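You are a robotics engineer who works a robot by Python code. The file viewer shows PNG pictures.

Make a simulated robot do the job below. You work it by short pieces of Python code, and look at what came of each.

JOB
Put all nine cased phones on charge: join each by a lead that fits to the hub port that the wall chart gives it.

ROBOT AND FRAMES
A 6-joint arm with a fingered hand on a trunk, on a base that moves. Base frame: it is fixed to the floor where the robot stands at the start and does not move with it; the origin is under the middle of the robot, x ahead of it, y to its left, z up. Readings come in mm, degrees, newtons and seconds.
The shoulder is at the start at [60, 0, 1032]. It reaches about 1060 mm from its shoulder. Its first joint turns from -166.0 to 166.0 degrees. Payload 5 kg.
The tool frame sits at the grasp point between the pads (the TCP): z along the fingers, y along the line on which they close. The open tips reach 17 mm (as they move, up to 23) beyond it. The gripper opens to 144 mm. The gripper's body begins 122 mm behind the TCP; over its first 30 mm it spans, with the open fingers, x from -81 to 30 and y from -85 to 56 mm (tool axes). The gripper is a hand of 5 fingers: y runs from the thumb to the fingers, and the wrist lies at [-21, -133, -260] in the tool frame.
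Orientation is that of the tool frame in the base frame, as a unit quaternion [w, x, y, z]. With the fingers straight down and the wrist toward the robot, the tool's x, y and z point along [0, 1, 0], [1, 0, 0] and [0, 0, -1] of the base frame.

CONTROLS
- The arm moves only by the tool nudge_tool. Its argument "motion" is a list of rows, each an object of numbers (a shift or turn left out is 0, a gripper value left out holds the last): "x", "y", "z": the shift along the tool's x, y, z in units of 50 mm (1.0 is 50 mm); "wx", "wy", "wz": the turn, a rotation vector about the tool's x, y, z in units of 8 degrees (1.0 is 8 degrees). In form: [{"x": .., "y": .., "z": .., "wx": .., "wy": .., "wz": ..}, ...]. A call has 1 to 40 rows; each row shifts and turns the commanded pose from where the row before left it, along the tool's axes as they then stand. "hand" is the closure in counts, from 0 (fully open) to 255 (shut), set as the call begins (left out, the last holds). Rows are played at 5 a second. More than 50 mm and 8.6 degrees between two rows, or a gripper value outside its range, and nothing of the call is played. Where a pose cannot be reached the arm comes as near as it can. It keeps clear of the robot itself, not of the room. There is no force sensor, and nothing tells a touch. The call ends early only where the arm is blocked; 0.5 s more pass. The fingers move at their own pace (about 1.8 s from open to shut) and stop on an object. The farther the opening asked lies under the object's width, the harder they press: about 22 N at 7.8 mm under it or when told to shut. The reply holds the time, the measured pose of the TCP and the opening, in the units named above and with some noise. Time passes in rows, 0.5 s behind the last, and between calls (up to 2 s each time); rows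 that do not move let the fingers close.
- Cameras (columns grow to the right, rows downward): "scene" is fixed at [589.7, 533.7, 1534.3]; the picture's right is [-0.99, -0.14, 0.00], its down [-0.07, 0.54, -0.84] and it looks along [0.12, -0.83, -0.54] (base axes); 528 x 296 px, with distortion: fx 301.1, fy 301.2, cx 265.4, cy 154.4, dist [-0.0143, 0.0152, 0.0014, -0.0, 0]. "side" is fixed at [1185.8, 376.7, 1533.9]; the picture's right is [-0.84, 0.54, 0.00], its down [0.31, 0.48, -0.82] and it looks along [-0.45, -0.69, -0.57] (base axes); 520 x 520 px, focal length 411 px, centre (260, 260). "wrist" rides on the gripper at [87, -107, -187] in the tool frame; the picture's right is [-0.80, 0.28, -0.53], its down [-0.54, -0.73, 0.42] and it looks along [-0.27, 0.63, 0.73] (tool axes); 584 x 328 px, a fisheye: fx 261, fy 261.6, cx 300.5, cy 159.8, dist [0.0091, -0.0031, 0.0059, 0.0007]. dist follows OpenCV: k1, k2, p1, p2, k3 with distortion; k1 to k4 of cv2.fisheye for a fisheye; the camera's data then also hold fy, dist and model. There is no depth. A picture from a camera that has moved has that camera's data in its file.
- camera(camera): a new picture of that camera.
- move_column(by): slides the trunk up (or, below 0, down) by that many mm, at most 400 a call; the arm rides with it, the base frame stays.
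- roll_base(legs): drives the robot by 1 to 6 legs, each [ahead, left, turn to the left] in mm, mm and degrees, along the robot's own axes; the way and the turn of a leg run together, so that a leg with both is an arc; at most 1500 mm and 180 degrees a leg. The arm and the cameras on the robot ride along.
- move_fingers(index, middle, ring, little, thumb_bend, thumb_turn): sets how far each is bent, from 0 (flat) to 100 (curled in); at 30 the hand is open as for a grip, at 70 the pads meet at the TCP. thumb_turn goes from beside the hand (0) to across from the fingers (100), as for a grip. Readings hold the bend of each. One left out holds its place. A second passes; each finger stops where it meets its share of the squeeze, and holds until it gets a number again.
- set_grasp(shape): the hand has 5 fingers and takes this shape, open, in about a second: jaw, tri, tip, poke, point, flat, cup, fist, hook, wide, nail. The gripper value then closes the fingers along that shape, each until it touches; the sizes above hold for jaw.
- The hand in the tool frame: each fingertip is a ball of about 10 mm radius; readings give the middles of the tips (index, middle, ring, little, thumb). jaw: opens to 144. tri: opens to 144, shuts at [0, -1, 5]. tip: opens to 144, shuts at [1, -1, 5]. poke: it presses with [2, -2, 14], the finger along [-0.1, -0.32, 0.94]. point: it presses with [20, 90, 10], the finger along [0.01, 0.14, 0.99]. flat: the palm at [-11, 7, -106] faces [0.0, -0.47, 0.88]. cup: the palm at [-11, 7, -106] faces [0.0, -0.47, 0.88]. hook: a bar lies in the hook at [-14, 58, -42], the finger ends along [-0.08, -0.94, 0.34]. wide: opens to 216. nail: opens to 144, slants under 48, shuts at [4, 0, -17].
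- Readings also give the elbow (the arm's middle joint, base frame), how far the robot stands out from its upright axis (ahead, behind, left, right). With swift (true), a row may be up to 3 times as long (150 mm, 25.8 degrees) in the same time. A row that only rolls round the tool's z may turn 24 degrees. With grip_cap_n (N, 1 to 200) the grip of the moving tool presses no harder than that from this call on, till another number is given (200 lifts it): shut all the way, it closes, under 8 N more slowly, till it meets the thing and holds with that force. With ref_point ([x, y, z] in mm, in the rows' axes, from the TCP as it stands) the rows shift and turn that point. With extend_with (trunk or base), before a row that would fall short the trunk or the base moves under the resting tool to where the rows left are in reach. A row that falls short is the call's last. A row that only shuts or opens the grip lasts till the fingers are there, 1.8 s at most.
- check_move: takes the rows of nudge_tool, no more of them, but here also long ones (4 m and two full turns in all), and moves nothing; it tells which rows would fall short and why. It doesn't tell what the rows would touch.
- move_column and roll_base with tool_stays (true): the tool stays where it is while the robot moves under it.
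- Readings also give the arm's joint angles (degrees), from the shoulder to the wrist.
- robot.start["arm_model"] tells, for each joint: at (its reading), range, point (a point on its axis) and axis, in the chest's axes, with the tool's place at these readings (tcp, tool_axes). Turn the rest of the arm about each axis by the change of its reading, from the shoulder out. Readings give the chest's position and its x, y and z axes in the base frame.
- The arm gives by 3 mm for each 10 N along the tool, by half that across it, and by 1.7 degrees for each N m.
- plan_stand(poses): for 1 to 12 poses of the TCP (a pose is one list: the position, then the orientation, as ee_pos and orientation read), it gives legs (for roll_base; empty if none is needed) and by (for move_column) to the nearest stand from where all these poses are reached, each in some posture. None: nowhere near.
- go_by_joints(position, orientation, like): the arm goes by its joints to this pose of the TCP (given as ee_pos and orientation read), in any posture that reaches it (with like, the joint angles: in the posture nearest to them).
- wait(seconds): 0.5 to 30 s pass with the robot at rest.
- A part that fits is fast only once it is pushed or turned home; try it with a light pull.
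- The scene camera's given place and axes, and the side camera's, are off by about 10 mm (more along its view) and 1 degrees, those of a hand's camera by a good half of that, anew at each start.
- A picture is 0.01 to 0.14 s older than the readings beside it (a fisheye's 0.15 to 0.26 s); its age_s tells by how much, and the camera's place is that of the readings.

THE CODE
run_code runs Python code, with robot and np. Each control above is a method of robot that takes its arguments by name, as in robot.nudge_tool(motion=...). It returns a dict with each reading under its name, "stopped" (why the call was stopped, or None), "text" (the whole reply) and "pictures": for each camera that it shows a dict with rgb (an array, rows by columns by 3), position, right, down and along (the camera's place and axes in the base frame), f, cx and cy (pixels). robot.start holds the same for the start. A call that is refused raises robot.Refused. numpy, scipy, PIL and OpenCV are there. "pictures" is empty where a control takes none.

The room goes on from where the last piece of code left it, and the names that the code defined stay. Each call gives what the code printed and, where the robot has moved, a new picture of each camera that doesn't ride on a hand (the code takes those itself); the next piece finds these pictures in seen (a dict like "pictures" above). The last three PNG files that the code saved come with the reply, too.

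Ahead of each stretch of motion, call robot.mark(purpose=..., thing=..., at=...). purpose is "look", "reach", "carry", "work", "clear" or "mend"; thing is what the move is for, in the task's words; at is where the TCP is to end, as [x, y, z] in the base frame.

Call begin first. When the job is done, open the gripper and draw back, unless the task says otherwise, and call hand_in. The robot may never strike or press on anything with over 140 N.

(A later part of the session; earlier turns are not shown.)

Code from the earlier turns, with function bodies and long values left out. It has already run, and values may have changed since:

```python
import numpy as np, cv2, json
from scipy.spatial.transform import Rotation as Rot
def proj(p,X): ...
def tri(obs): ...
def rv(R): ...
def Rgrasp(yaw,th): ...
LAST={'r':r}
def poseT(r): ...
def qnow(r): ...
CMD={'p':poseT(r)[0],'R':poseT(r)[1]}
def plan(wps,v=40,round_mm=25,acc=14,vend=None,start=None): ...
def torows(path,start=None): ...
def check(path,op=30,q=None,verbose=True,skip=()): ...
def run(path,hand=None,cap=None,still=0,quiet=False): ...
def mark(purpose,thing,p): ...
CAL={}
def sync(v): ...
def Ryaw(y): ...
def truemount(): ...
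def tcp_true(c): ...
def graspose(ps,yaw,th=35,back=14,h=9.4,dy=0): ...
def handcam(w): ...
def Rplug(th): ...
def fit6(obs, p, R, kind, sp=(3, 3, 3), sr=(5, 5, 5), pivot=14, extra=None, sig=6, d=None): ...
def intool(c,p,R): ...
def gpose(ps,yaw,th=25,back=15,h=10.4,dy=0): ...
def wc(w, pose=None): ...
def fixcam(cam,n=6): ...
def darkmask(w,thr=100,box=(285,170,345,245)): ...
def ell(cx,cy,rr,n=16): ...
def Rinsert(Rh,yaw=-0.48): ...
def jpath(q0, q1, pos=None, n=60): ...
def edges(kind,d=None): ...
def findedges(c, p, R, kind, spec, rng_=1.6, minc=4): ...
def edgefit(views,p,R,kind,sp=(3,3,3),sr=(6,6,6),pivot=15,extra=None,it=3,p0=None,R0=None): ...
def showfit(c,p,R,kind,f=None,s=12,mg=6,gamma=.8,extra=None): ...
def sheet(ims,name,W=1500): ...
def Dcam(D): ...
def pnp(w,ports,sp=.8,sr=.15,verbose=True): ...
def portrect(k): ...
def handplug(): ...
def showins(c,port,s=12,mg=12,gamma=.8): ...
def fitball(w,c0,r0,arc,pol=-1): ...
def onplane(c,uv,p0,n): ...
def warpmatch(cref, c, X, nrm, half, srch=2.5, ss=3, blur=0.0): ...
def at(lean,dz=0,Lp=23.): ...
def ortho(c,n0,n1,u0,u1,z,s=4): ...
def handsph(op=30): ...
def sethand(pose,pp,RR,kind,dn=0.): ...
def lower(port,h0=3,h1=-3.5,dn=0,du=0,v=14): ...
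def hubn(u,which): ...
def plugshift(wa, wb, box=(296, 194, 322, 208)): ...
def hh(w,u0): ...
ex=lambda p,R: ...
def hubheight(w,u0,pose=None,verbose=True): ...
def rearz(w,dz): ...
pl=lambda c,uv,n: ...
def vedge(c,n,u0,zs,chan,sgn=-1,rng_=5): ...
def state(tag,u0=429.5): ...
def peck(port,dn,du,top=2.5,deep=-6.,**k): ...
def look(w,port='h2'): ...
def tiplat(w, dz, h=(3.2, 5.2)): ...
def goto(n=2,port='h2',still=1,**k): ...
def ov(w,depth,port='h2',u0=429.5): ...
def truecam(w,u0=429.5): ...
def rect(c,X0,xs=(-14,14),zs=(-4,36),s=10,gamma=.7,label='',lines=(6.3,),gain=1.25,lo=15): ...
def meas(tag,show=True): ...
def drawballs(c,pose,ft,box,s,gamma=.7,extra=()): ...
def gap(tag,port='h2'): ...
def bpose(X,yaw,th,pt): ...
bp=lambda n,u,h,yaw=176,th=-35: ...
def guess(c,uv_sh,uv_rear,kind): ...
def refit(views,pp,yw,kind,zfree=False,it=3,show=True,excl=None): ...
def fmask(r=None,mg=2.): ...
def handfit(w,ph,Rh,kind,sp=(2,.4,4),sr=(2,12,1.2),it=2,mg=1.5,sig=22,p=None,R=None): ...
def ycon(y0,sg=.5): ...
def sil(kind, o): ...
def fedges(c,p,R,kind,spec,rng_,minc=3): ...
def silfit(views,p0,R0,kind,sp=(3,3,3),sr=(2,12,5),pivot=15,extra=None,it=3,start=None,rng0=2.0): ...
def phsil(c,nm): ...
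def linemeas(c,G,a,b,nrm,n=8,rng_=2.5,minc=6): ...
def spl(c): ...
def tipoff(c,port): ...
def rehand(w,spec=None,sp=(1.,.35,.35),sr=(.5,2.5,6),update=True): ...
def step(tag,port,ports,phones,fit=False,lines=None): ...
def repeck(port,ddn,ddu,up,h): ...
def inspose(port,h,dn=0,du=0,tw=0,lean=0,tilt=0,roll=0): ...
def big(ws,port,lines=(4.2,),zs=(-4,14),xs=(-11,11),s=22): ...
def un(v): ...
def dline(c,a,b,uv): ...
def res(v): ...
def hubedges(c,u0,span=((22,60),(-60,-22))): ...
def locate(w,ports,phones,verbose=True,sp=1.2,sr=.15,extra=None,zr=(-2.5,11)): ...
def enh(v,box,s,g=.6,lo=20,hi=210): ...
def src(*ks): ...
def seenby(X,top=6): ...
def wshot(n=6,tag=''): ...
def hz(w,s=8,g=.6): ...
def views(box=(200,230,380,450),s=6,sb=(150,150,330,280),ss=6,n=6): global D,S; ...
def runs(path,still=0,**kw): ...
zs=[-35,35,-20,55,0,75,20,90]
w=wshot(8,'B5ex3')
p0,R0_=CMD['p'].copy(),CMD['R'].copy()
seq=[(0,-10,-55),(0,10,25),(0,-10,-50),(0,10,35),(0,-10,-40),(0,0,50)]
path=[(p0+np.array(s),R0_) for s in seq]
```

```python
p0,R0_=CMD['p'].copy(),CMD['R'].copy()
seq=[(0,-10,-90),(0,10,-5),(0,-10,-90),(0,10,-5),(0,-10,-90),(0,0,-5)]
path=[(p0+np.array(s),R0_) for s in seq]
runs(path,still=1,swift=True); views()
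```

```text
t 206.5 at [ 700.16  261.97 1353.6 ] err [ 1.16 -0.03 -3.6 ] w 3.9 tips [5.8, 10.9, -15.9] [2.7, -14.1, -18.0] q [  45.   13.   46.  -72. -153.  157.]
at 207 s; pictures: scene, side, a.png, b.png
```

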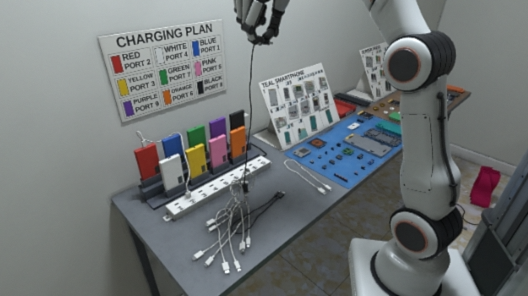

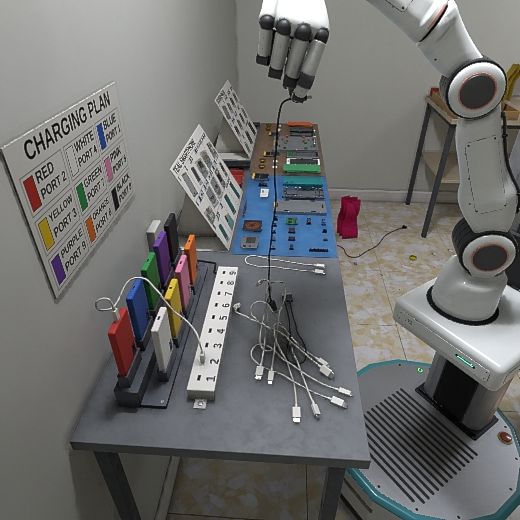

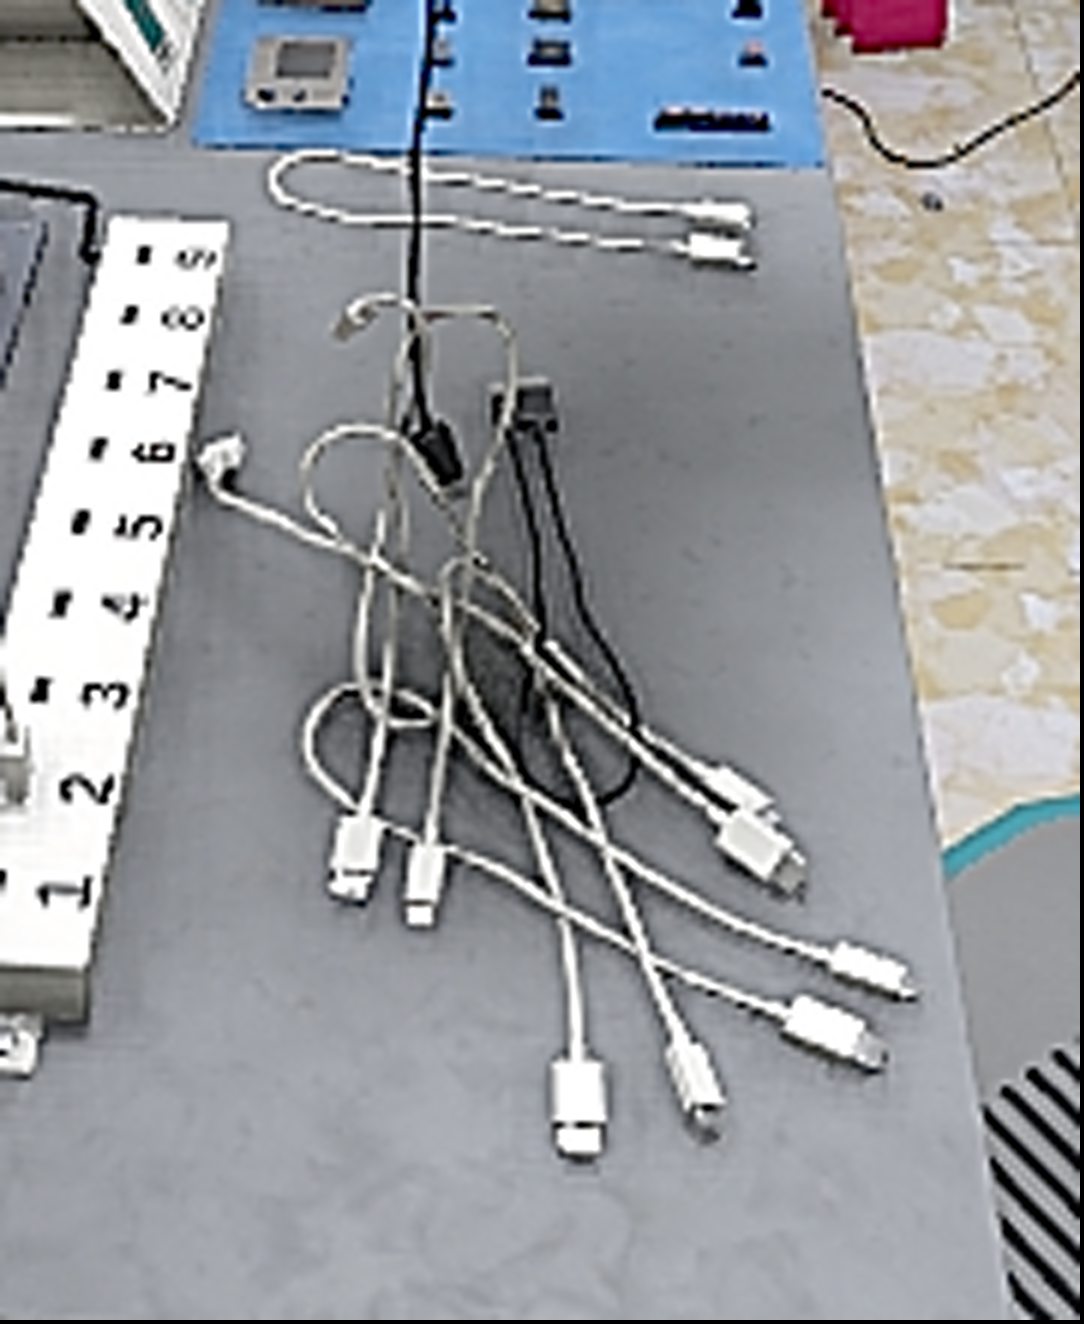

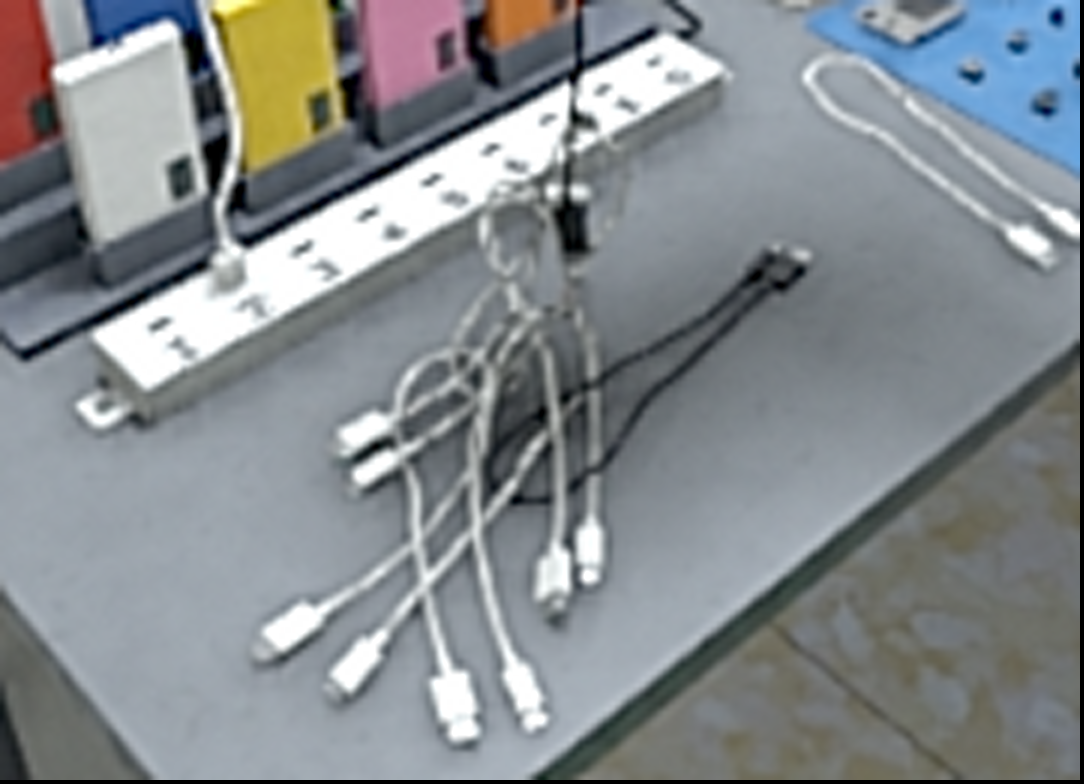

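```python
w=wshot(16,'B5ex5'); D=fixcam('side',16); S=fixcam('scene',16)
X,e=tri([(D,[272.5,305]),(S,[245,187.5])]); print(X,e); uv=proj(wc(w),X)[0]; print(uv)
sheet([enh(w,(int(uv[0])-50,int(uv[1])-50,int(uv[0])+50,int(uv[1])+50),11,g=.7)],'a.png',1700)
sheet([enh(D,(245,265,305,335),14,g=.7,lo=10,hi=215),enh(S,(215,155,275,225),14,g=1.2,lo=30,hi=255)],'b.png',1800)
```

```text
[723.8  305.13 925.26] [array([-0.02, -0.05]), array([0.01, 0.02])]
[192.28 233.36]
at 207 s; pictures: a.png, b.png
```

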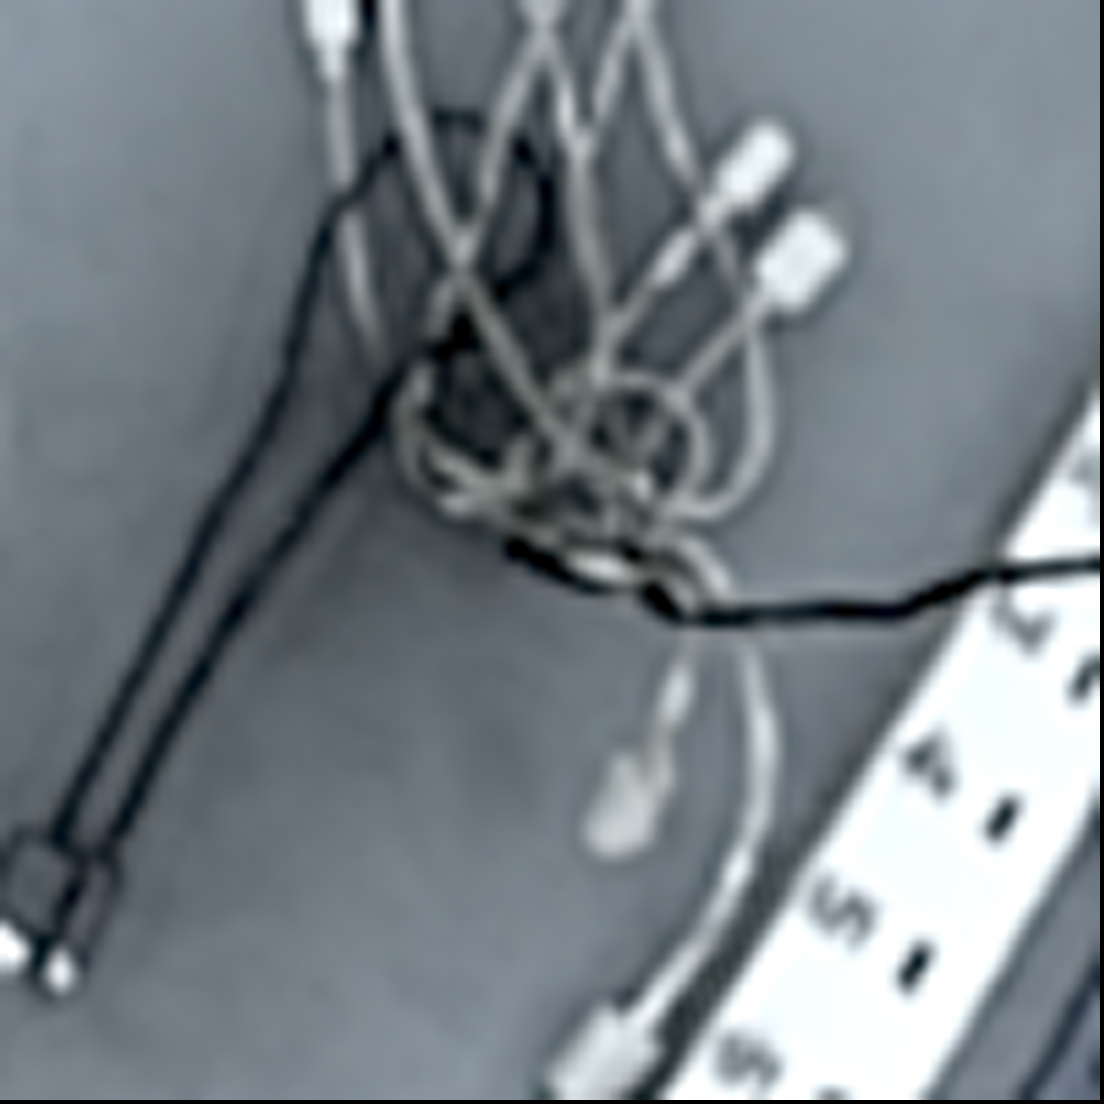

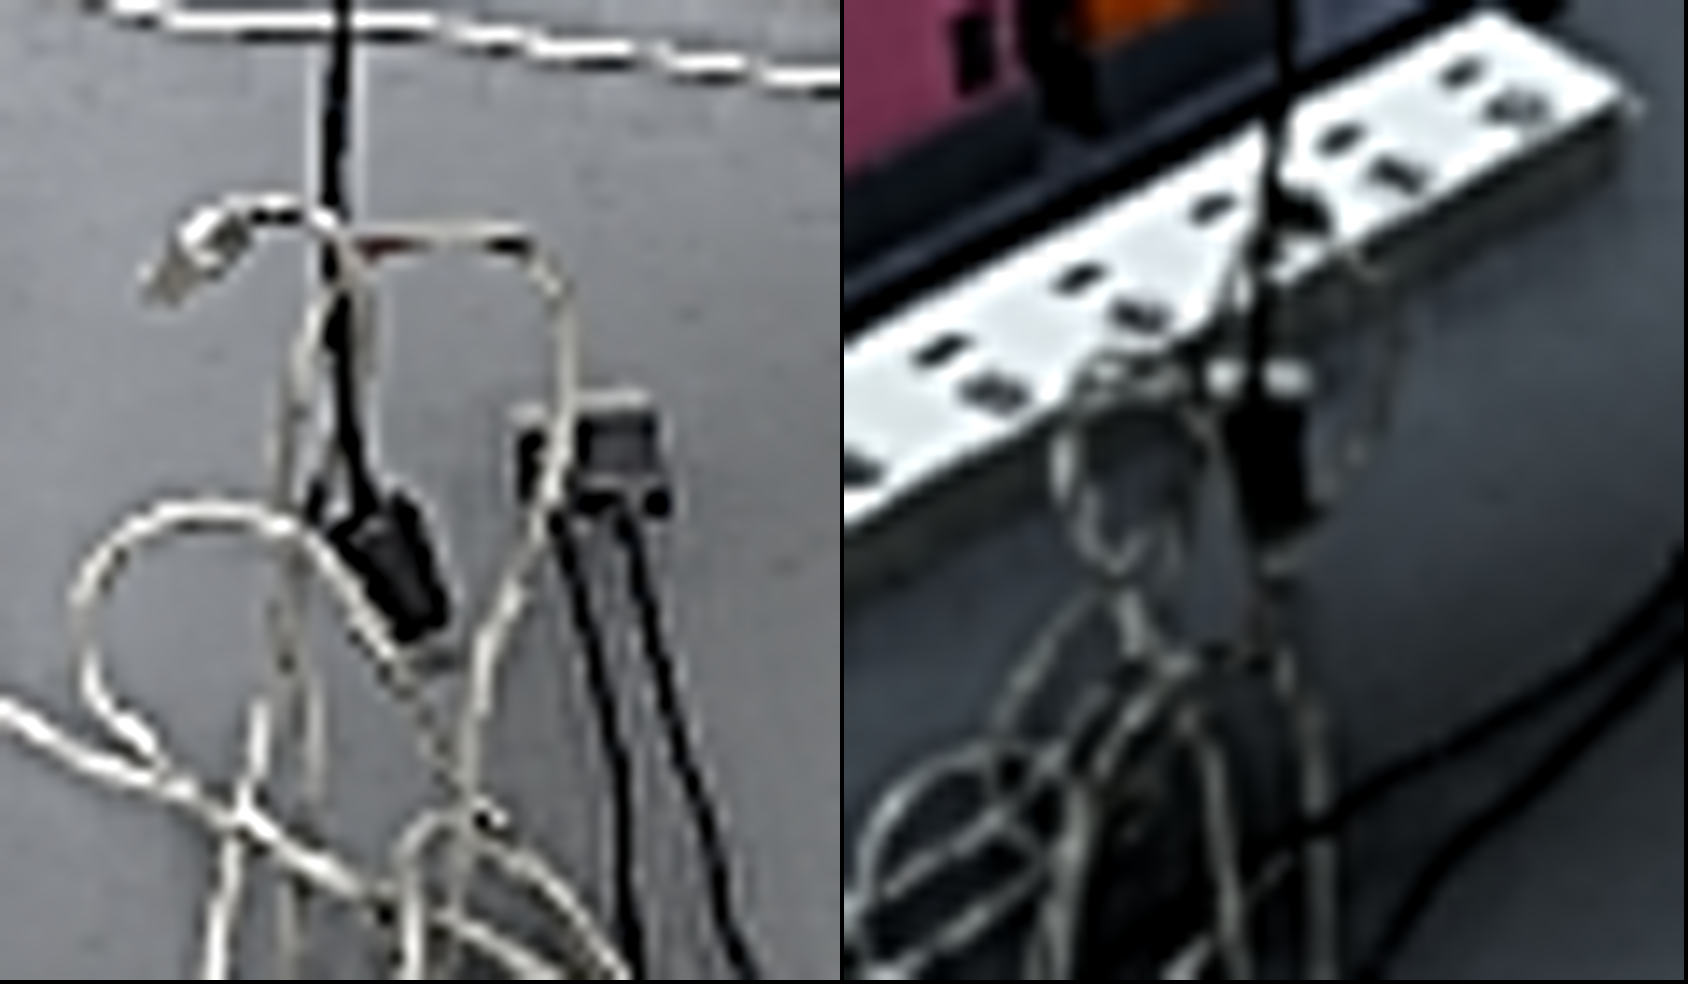

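```python
mark('carry','black lead, round end, to the yellow phone',CAL['X']['yellow']+[0,0,30])
path=plan([(np.array([645,165,1415.]),Rgrasp(187.5,-5))],v=30,acc=14)
check(path,8); run(path,still=1); views()
```

```text
rows 6 ikerr 312.5 qend [  72.   45.    2.    6. -164.  172.] qmin [  46.   14.    2.  -63. -164.  166.] qmax [  72.   45.   42.    6. -162.  172.] dq [ 9. 31. 33. 28.  2.  6.]
  clear {}
t 207.7 at [ 688.76  243.46 1364.8 ] err [ 43.76  78.46 -50.2 ] rot [ 0.99 -4.93 -0.88] w 3.9 tips [5.8, 10.9, -15.9] [2.7, -14.1, -18.0] q [  48.   13.   44.  -62. -163.  166.] cz 1031.2
at 208 s; pictures: scene, side, a.png, b.png
```

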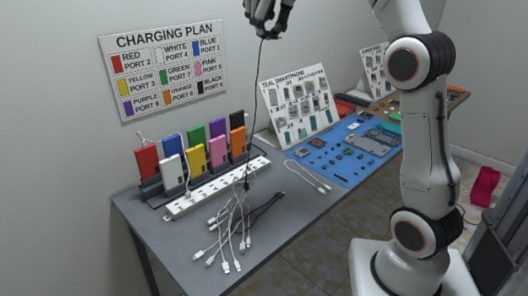

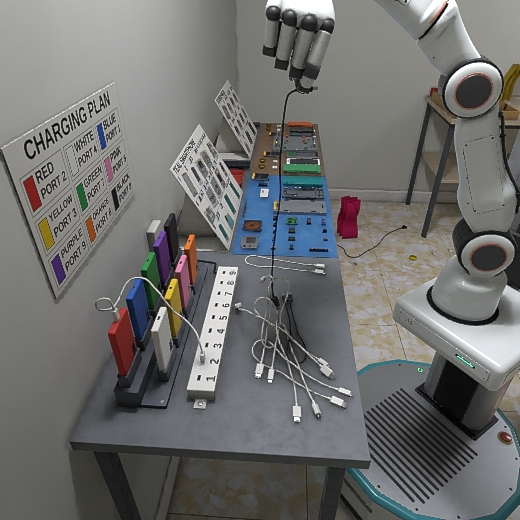

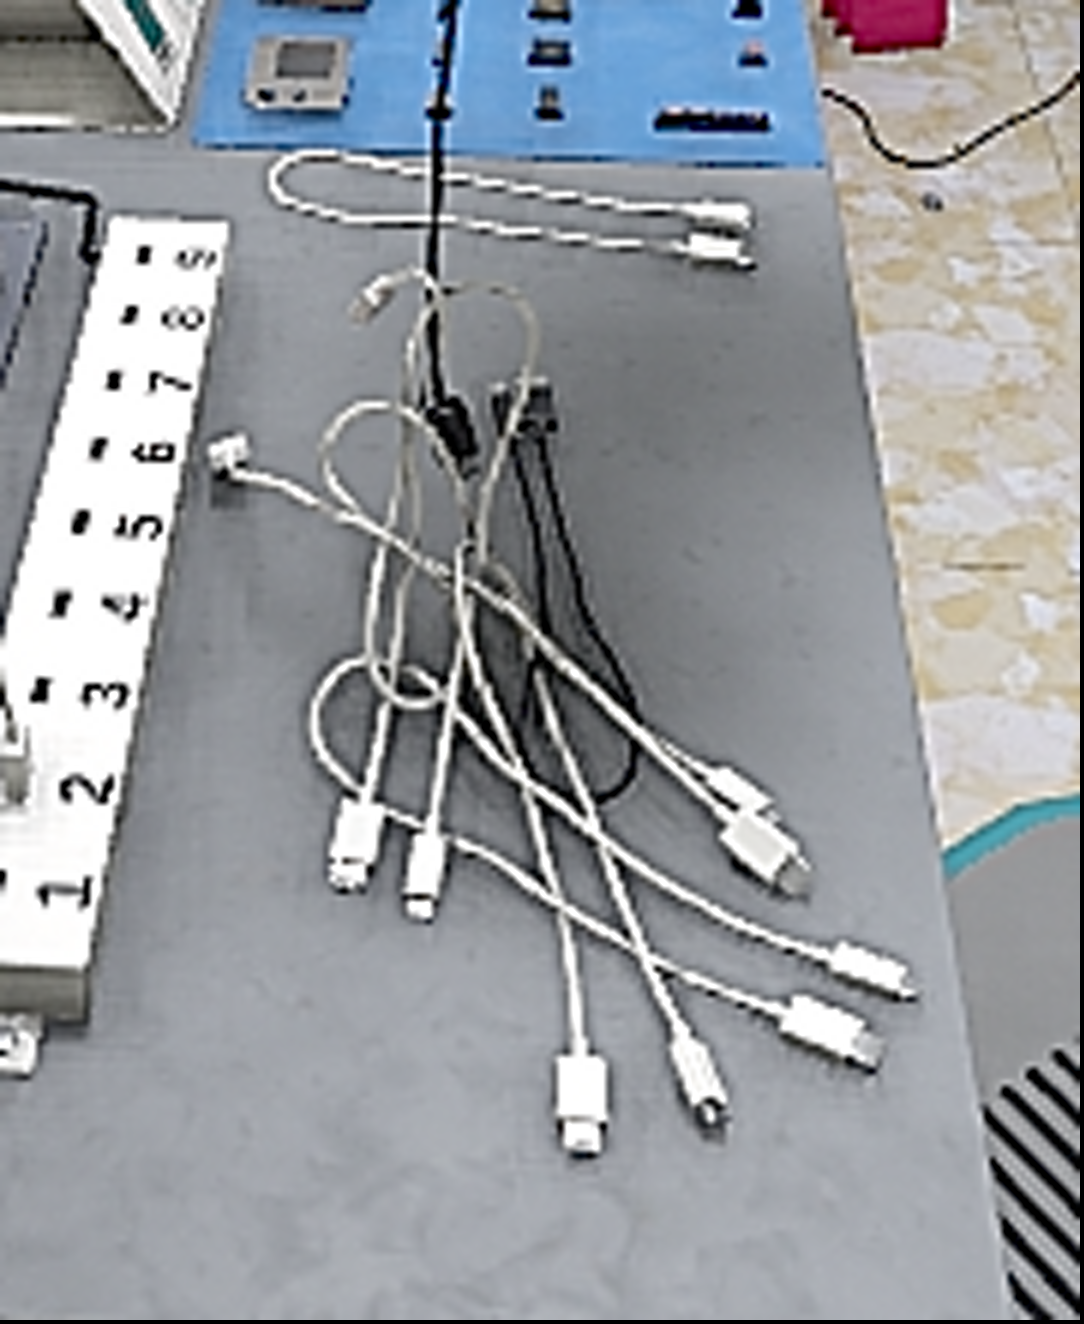

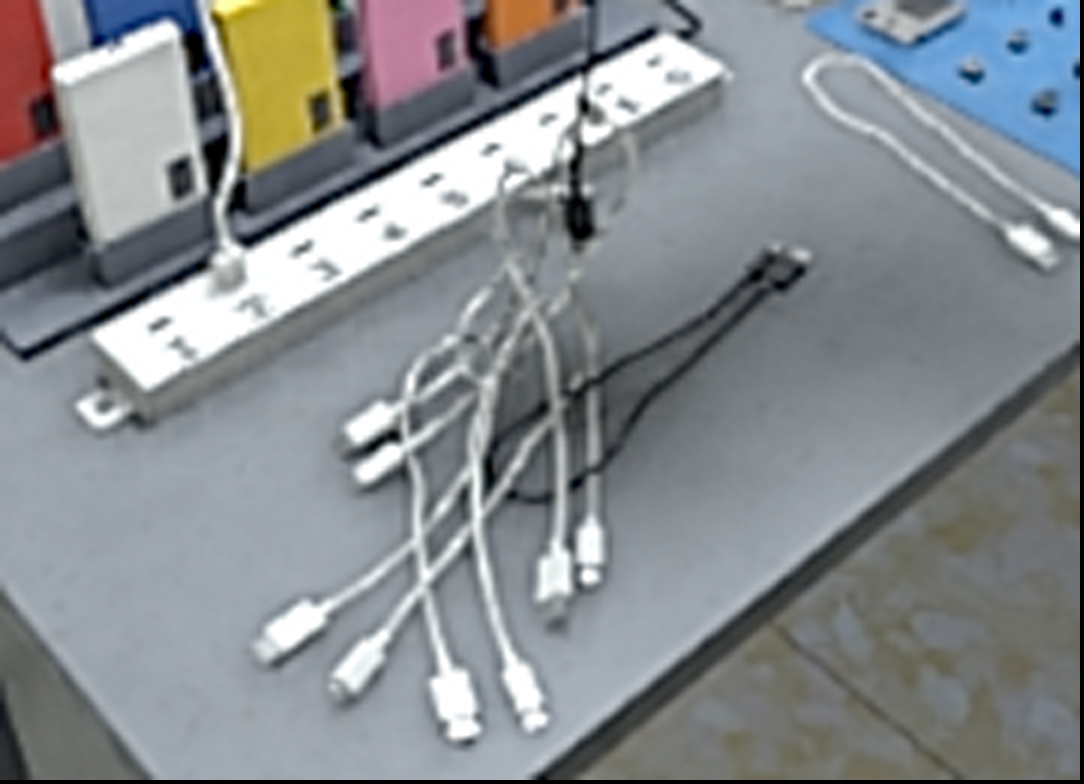

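```python
print(LAST['r']['text'])
print([ (np.round(p,1), np.degrees(rv(R@R0_.T)).round(1)) for p,R in path])
print(robot.start['arm_model'] if 0 else [ (j['at'],j['range']) for j in robot.start['arm_model']['joints']] if 'joints' in robot.start['arm_model'] else robot.start['arm_model'])
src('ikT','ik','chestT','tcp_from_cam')
```

```text
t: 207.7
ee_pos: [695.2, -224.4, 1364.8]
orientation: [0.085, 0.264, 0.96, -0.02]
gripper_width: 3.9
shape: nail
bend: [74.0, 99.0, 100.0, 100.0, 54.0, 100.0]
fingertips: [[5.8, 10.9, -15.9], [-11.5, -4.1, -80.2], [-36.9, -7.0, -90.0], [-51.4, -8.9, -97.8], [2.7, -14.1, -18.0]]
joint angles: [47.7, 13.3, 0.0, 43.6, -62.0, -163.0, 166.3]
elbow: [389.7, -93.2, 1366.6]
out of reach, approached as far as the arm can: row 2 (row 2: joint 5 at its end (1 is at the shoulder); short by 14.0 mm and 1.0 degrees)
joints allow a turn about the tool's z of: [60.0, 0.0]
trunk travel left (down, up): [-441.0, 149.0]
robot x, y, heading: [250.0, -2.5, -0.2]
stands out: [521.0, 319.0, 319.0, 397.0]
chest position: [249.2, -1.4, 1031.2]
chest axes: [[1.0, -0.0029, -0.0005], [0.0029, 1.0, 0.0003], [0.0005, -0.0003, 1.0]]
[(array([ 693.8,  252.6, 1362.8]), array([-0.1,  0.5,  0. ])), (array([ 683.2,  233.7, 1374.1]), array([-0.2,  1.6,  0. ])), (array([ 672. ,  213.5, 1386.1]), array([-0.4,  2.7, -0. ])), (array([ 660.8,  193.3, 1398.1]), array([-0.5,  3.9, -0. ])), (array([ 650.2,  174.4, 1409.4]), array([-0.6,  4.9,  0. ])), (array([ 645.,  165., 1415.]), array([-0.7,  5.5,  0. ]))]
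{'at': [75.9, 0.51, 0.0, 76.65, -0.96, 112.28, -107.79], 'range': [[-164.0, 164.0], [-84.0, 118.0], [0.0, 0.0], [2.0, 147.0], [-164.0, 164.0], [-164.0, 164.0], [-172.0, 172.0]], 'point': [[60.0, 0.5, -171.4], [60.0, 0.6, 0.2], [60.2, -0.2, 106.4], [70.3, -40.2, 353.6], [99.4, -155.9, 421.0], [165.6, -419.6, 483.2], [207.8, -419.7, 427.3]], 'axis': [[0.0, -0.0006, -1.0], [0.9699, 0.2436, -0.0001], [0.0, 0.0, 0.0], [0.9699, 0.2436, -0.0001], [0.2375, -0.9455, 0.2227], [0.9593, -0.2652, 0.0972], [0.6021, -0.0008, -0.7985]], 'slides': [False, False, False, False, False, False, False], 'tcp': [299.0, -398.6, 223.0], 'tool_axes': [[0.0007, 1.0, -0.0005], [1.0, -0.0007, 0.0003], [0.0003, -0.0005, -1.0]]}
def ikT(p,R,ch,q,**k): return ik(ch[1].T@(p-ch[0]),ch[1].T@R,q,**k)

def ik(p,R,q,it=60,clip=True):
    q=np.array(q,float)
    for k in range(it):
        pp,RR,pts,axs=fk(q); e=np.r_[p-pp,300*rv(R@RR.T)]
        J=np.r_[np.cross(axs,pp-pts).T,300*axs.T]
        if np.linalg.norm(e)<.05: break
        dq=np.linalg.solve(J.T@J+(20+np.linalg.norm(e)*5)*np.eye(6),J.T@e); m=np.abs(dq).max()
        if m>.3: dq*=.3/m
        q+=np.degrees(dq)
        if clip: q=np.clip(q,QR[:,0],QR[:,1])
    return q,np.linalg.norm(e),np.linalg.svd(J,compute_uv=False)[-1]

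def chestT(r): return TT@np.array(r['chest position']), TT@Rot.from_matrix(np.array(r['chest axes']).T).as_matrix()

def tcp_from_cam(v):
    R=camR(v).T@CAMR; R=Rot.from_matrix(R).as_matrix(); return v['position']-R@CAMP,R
at 208 s; pictures: none, as the robot has not moved
```

```python
p_,R_=poseT(LAST['r']); CMD['p']=p_-np.array([2.0,-.6,-1.5]); CMD['R']=Rot.from_rotvec(np.radians([-.25,-.2,.3])).as_matrix()@R_
_run=run
def run(path,hand=None,cap=None,still=0,quiet=False):
    if len(path):
        e,_,_=check(path,verbose=False)
        assert e<1.0,('ik error',e)
    r=_run(path,hand,cap,still,quiet)
    if 'out of reach' in r['text'] or 'blocked' in r['text']: print(r['text'])
    return r
def column(by):
    z0=LAST['r']['chest position'][2]; r=robot.move_column(by=by); LAST['r']=r; CMD['p']=CMD['p']+[0,0,by]; p,R=poseT(r)
    print('t',r['t'],'at',p,'err',p-CMD['p'],'chest',r['chest position'],r['stopped']); return r
column(100); views()
```

```text
t 209.9 at [ 690.04  242.93 1463.6 ] err [ 3.28 -1.13 -2.7 ] chest [249.6, -0.1, 1132.8] None
at 212 s; pictures: scene, side, a.png, b.png
```

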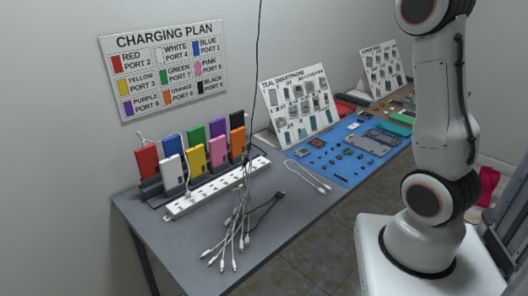

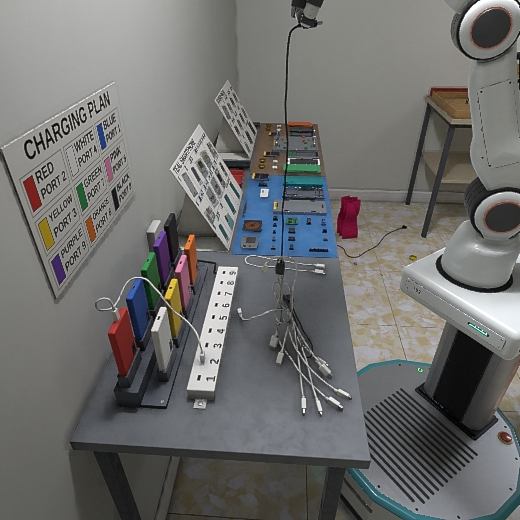

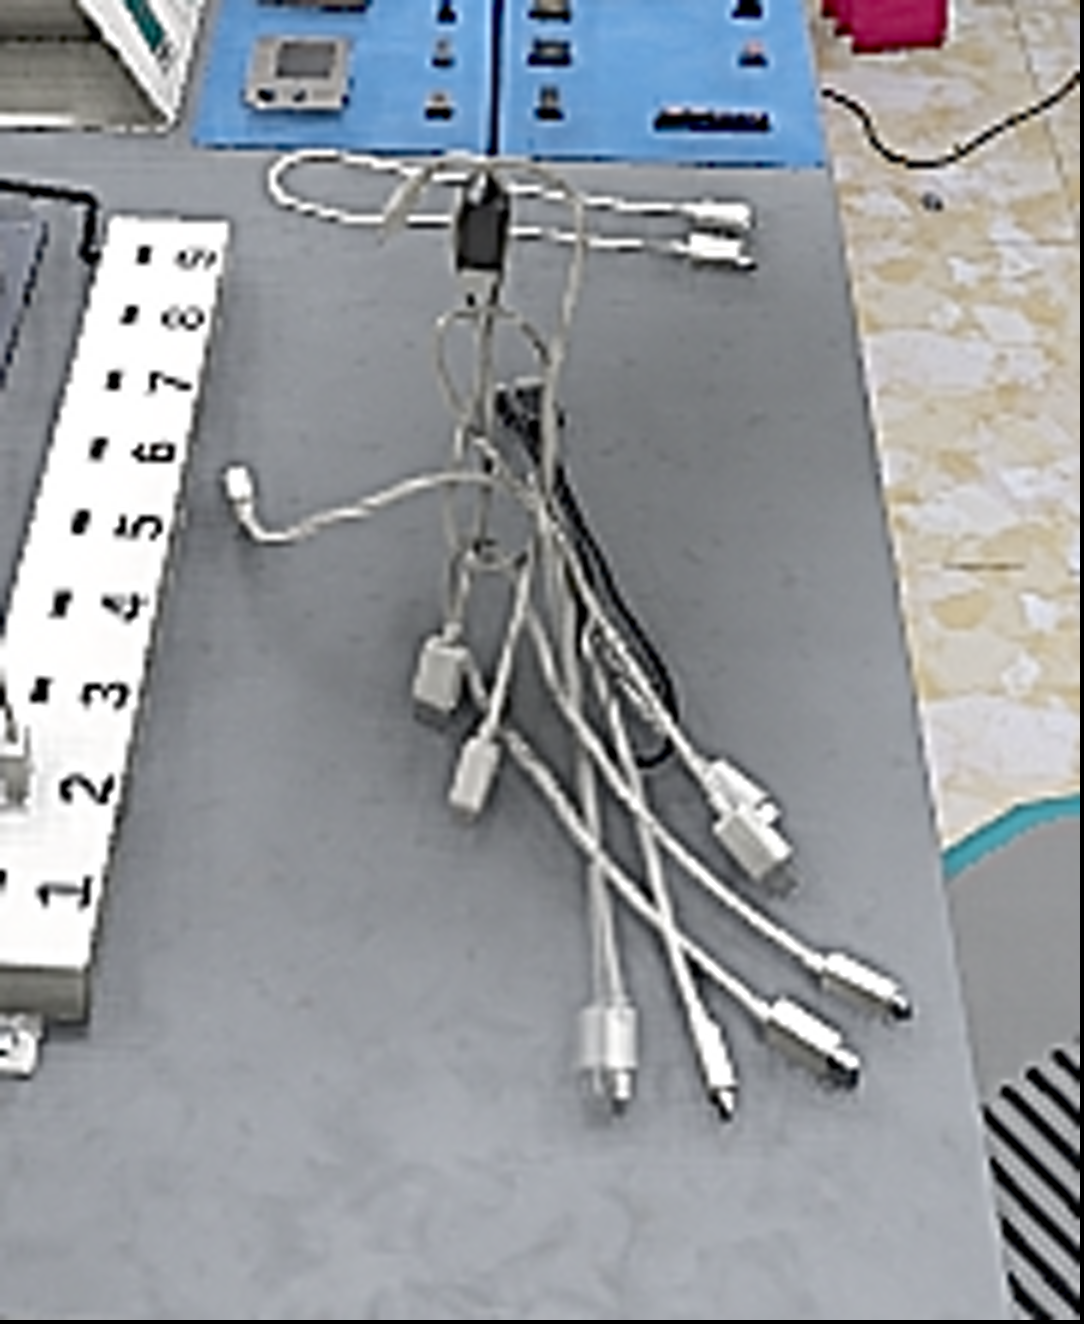

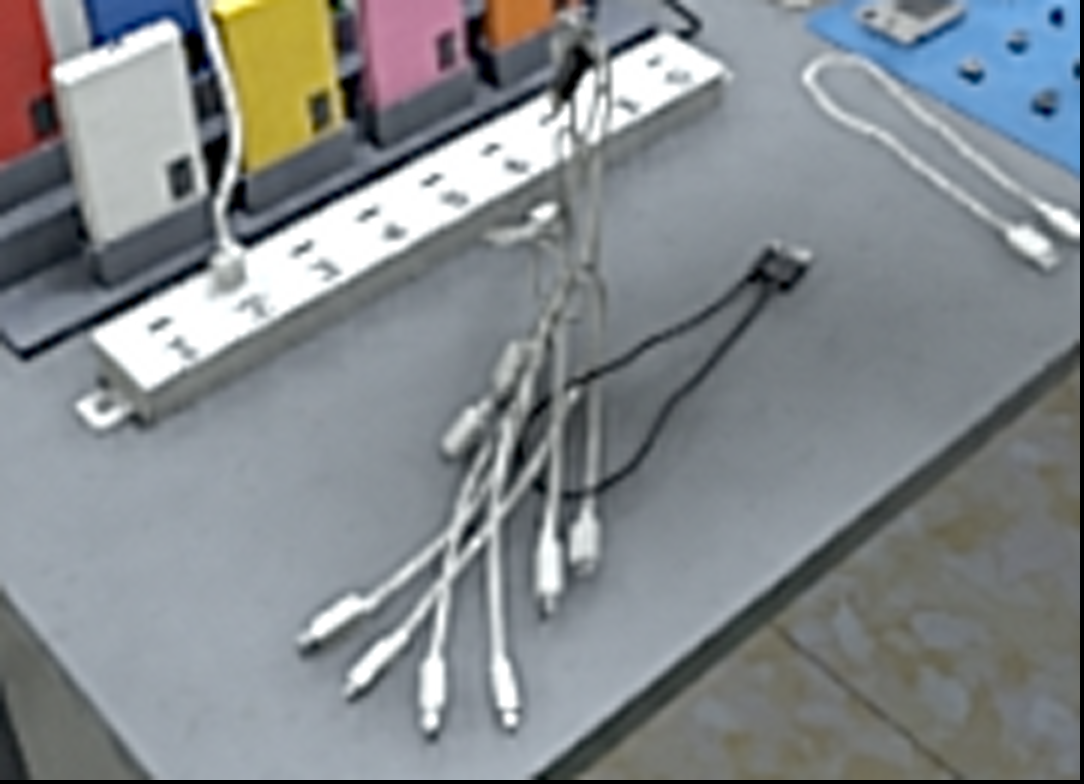

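```python
w=wshot(16,'B5ex6'); D=fixcam('side',16); S=fixcam('scene',16)
X,e=tri([(D,[280,268]),(S,[245,161])]); print(X,e); uv=proj(wc(w),X)[0]; print(uv)
sheet([enh(w,(int(uv[0])-50,int(uv[1])-50,int(uv[0])+50,int(uv[1])+50),11,g=.7)],'a.png',1700)
sheet([enh(D,(255,240,305,310),16,g=.7,lo=10,hi=215),enh(S,(220,135,270,205),16,g=.8,lo=10,hi=255)],'b.png',1800)
```

```text
[ 709.99  312.73 1035.69] [array([-0.09, -0.42]), array([-0.05,  0.28])]
[197.51 225.08]
at 212 s; pictures: a.png, b.png
```

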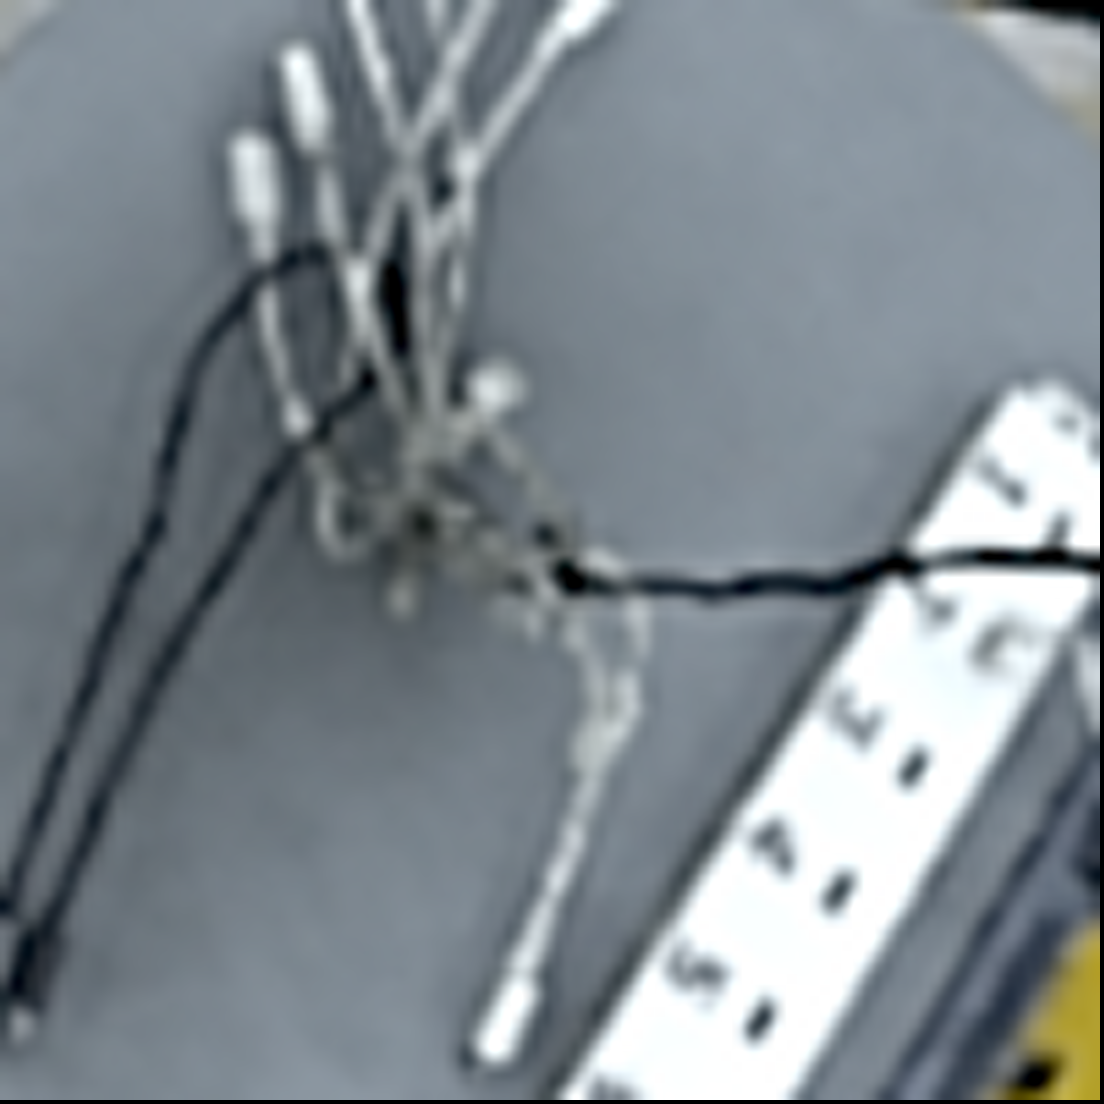

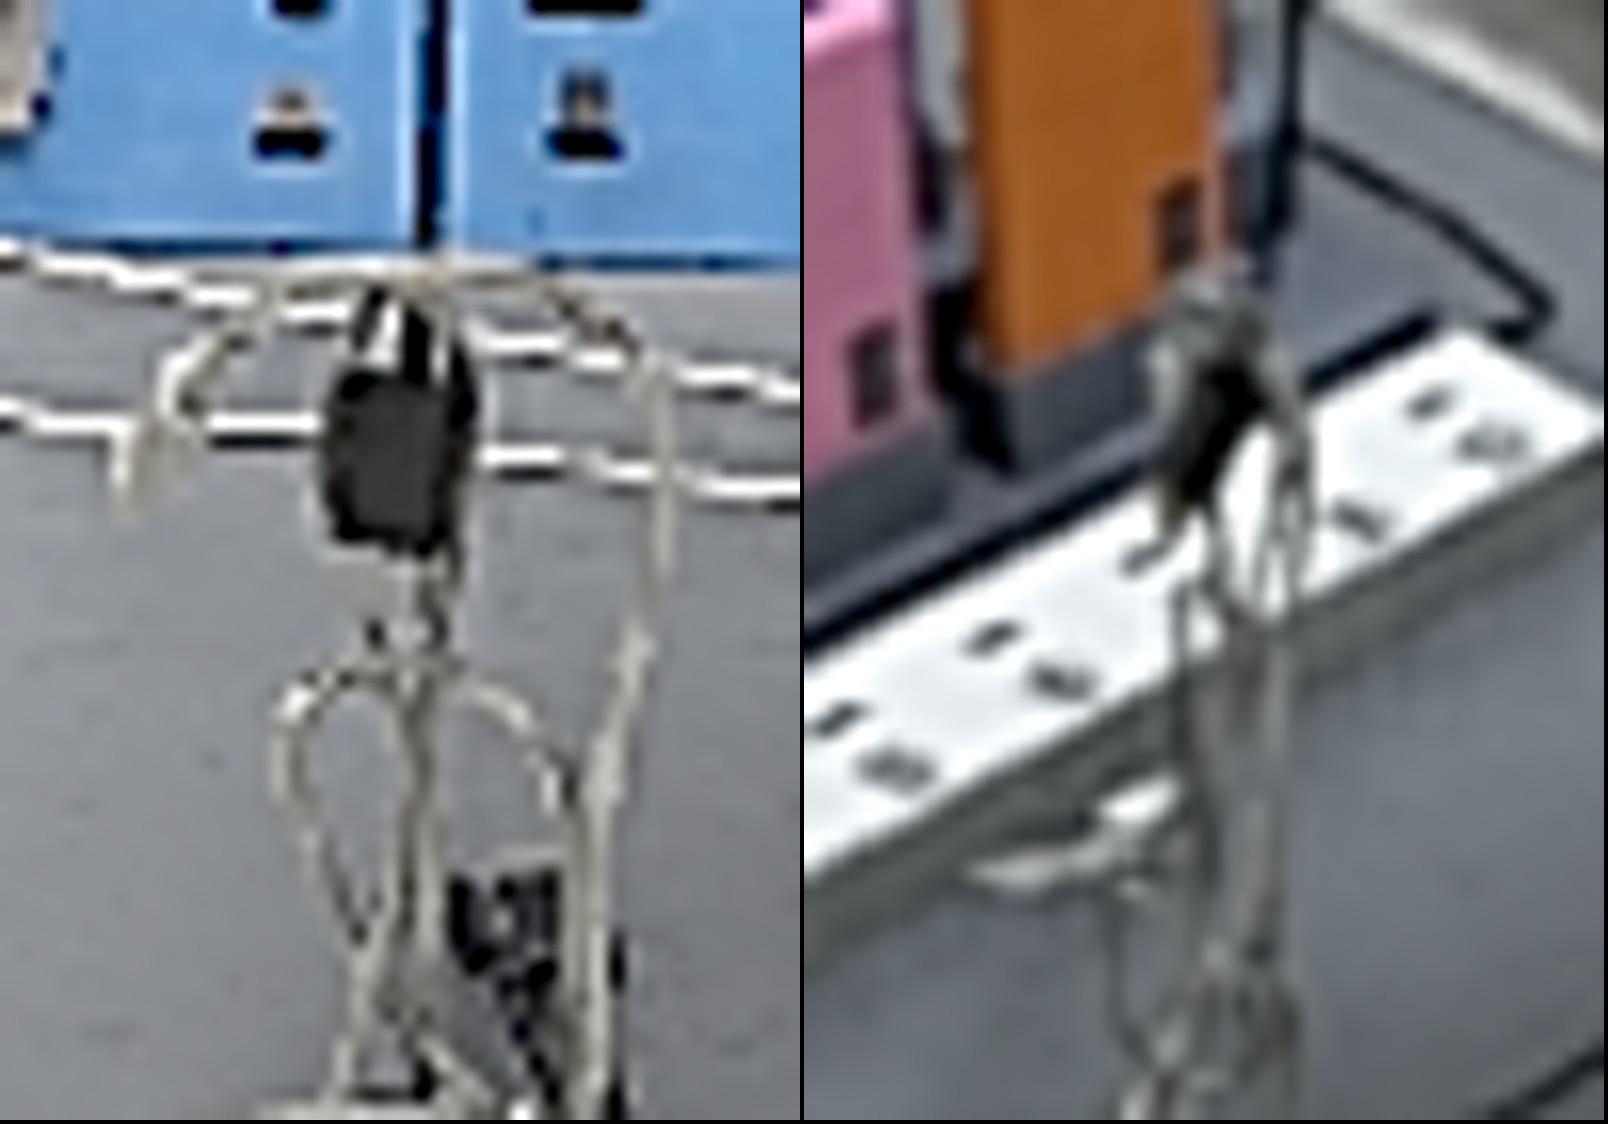

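```python
p0,R0_=CMD['p'].copy(),CMD['R'].copy()
mark('work','black lead: shake it free of the pile',p0+[0,0,-15])
seq=[(0,0,-125),(0,-10,-20),(0,10,-130),(0,-10,-20),(0,10,-130),(0,-5,-15)]
path=[(p0+np.array(s),R0_) for s in seq]
e,_,_=check(path,8); assert e<1
runs(path,still=1,swift=True); views(n=2); views()
```

```text
rows 6 ikerr 0.0 qend [  48.   11.   50.  -70. -156.  157.] qmin [  46.    0.   50.  -98. -156.  120.] qmax [  49.   11.   80.  -70. -124.  157.] dq [ 3. 10. 30. 28. 32. 36.]
  clear {}
t 216.3 at [ 688.72  238.4  1450.2 ] err [ 1.96 -0.66 -1.1 ] w 2.3 tips [4.3, 10.1, -15.2] [2.9, -13.1, -18.0] q [  48.   11.   49.  -69. -156.  157.]
at 220 s; pictures: scene, side, a.png, b.png
```

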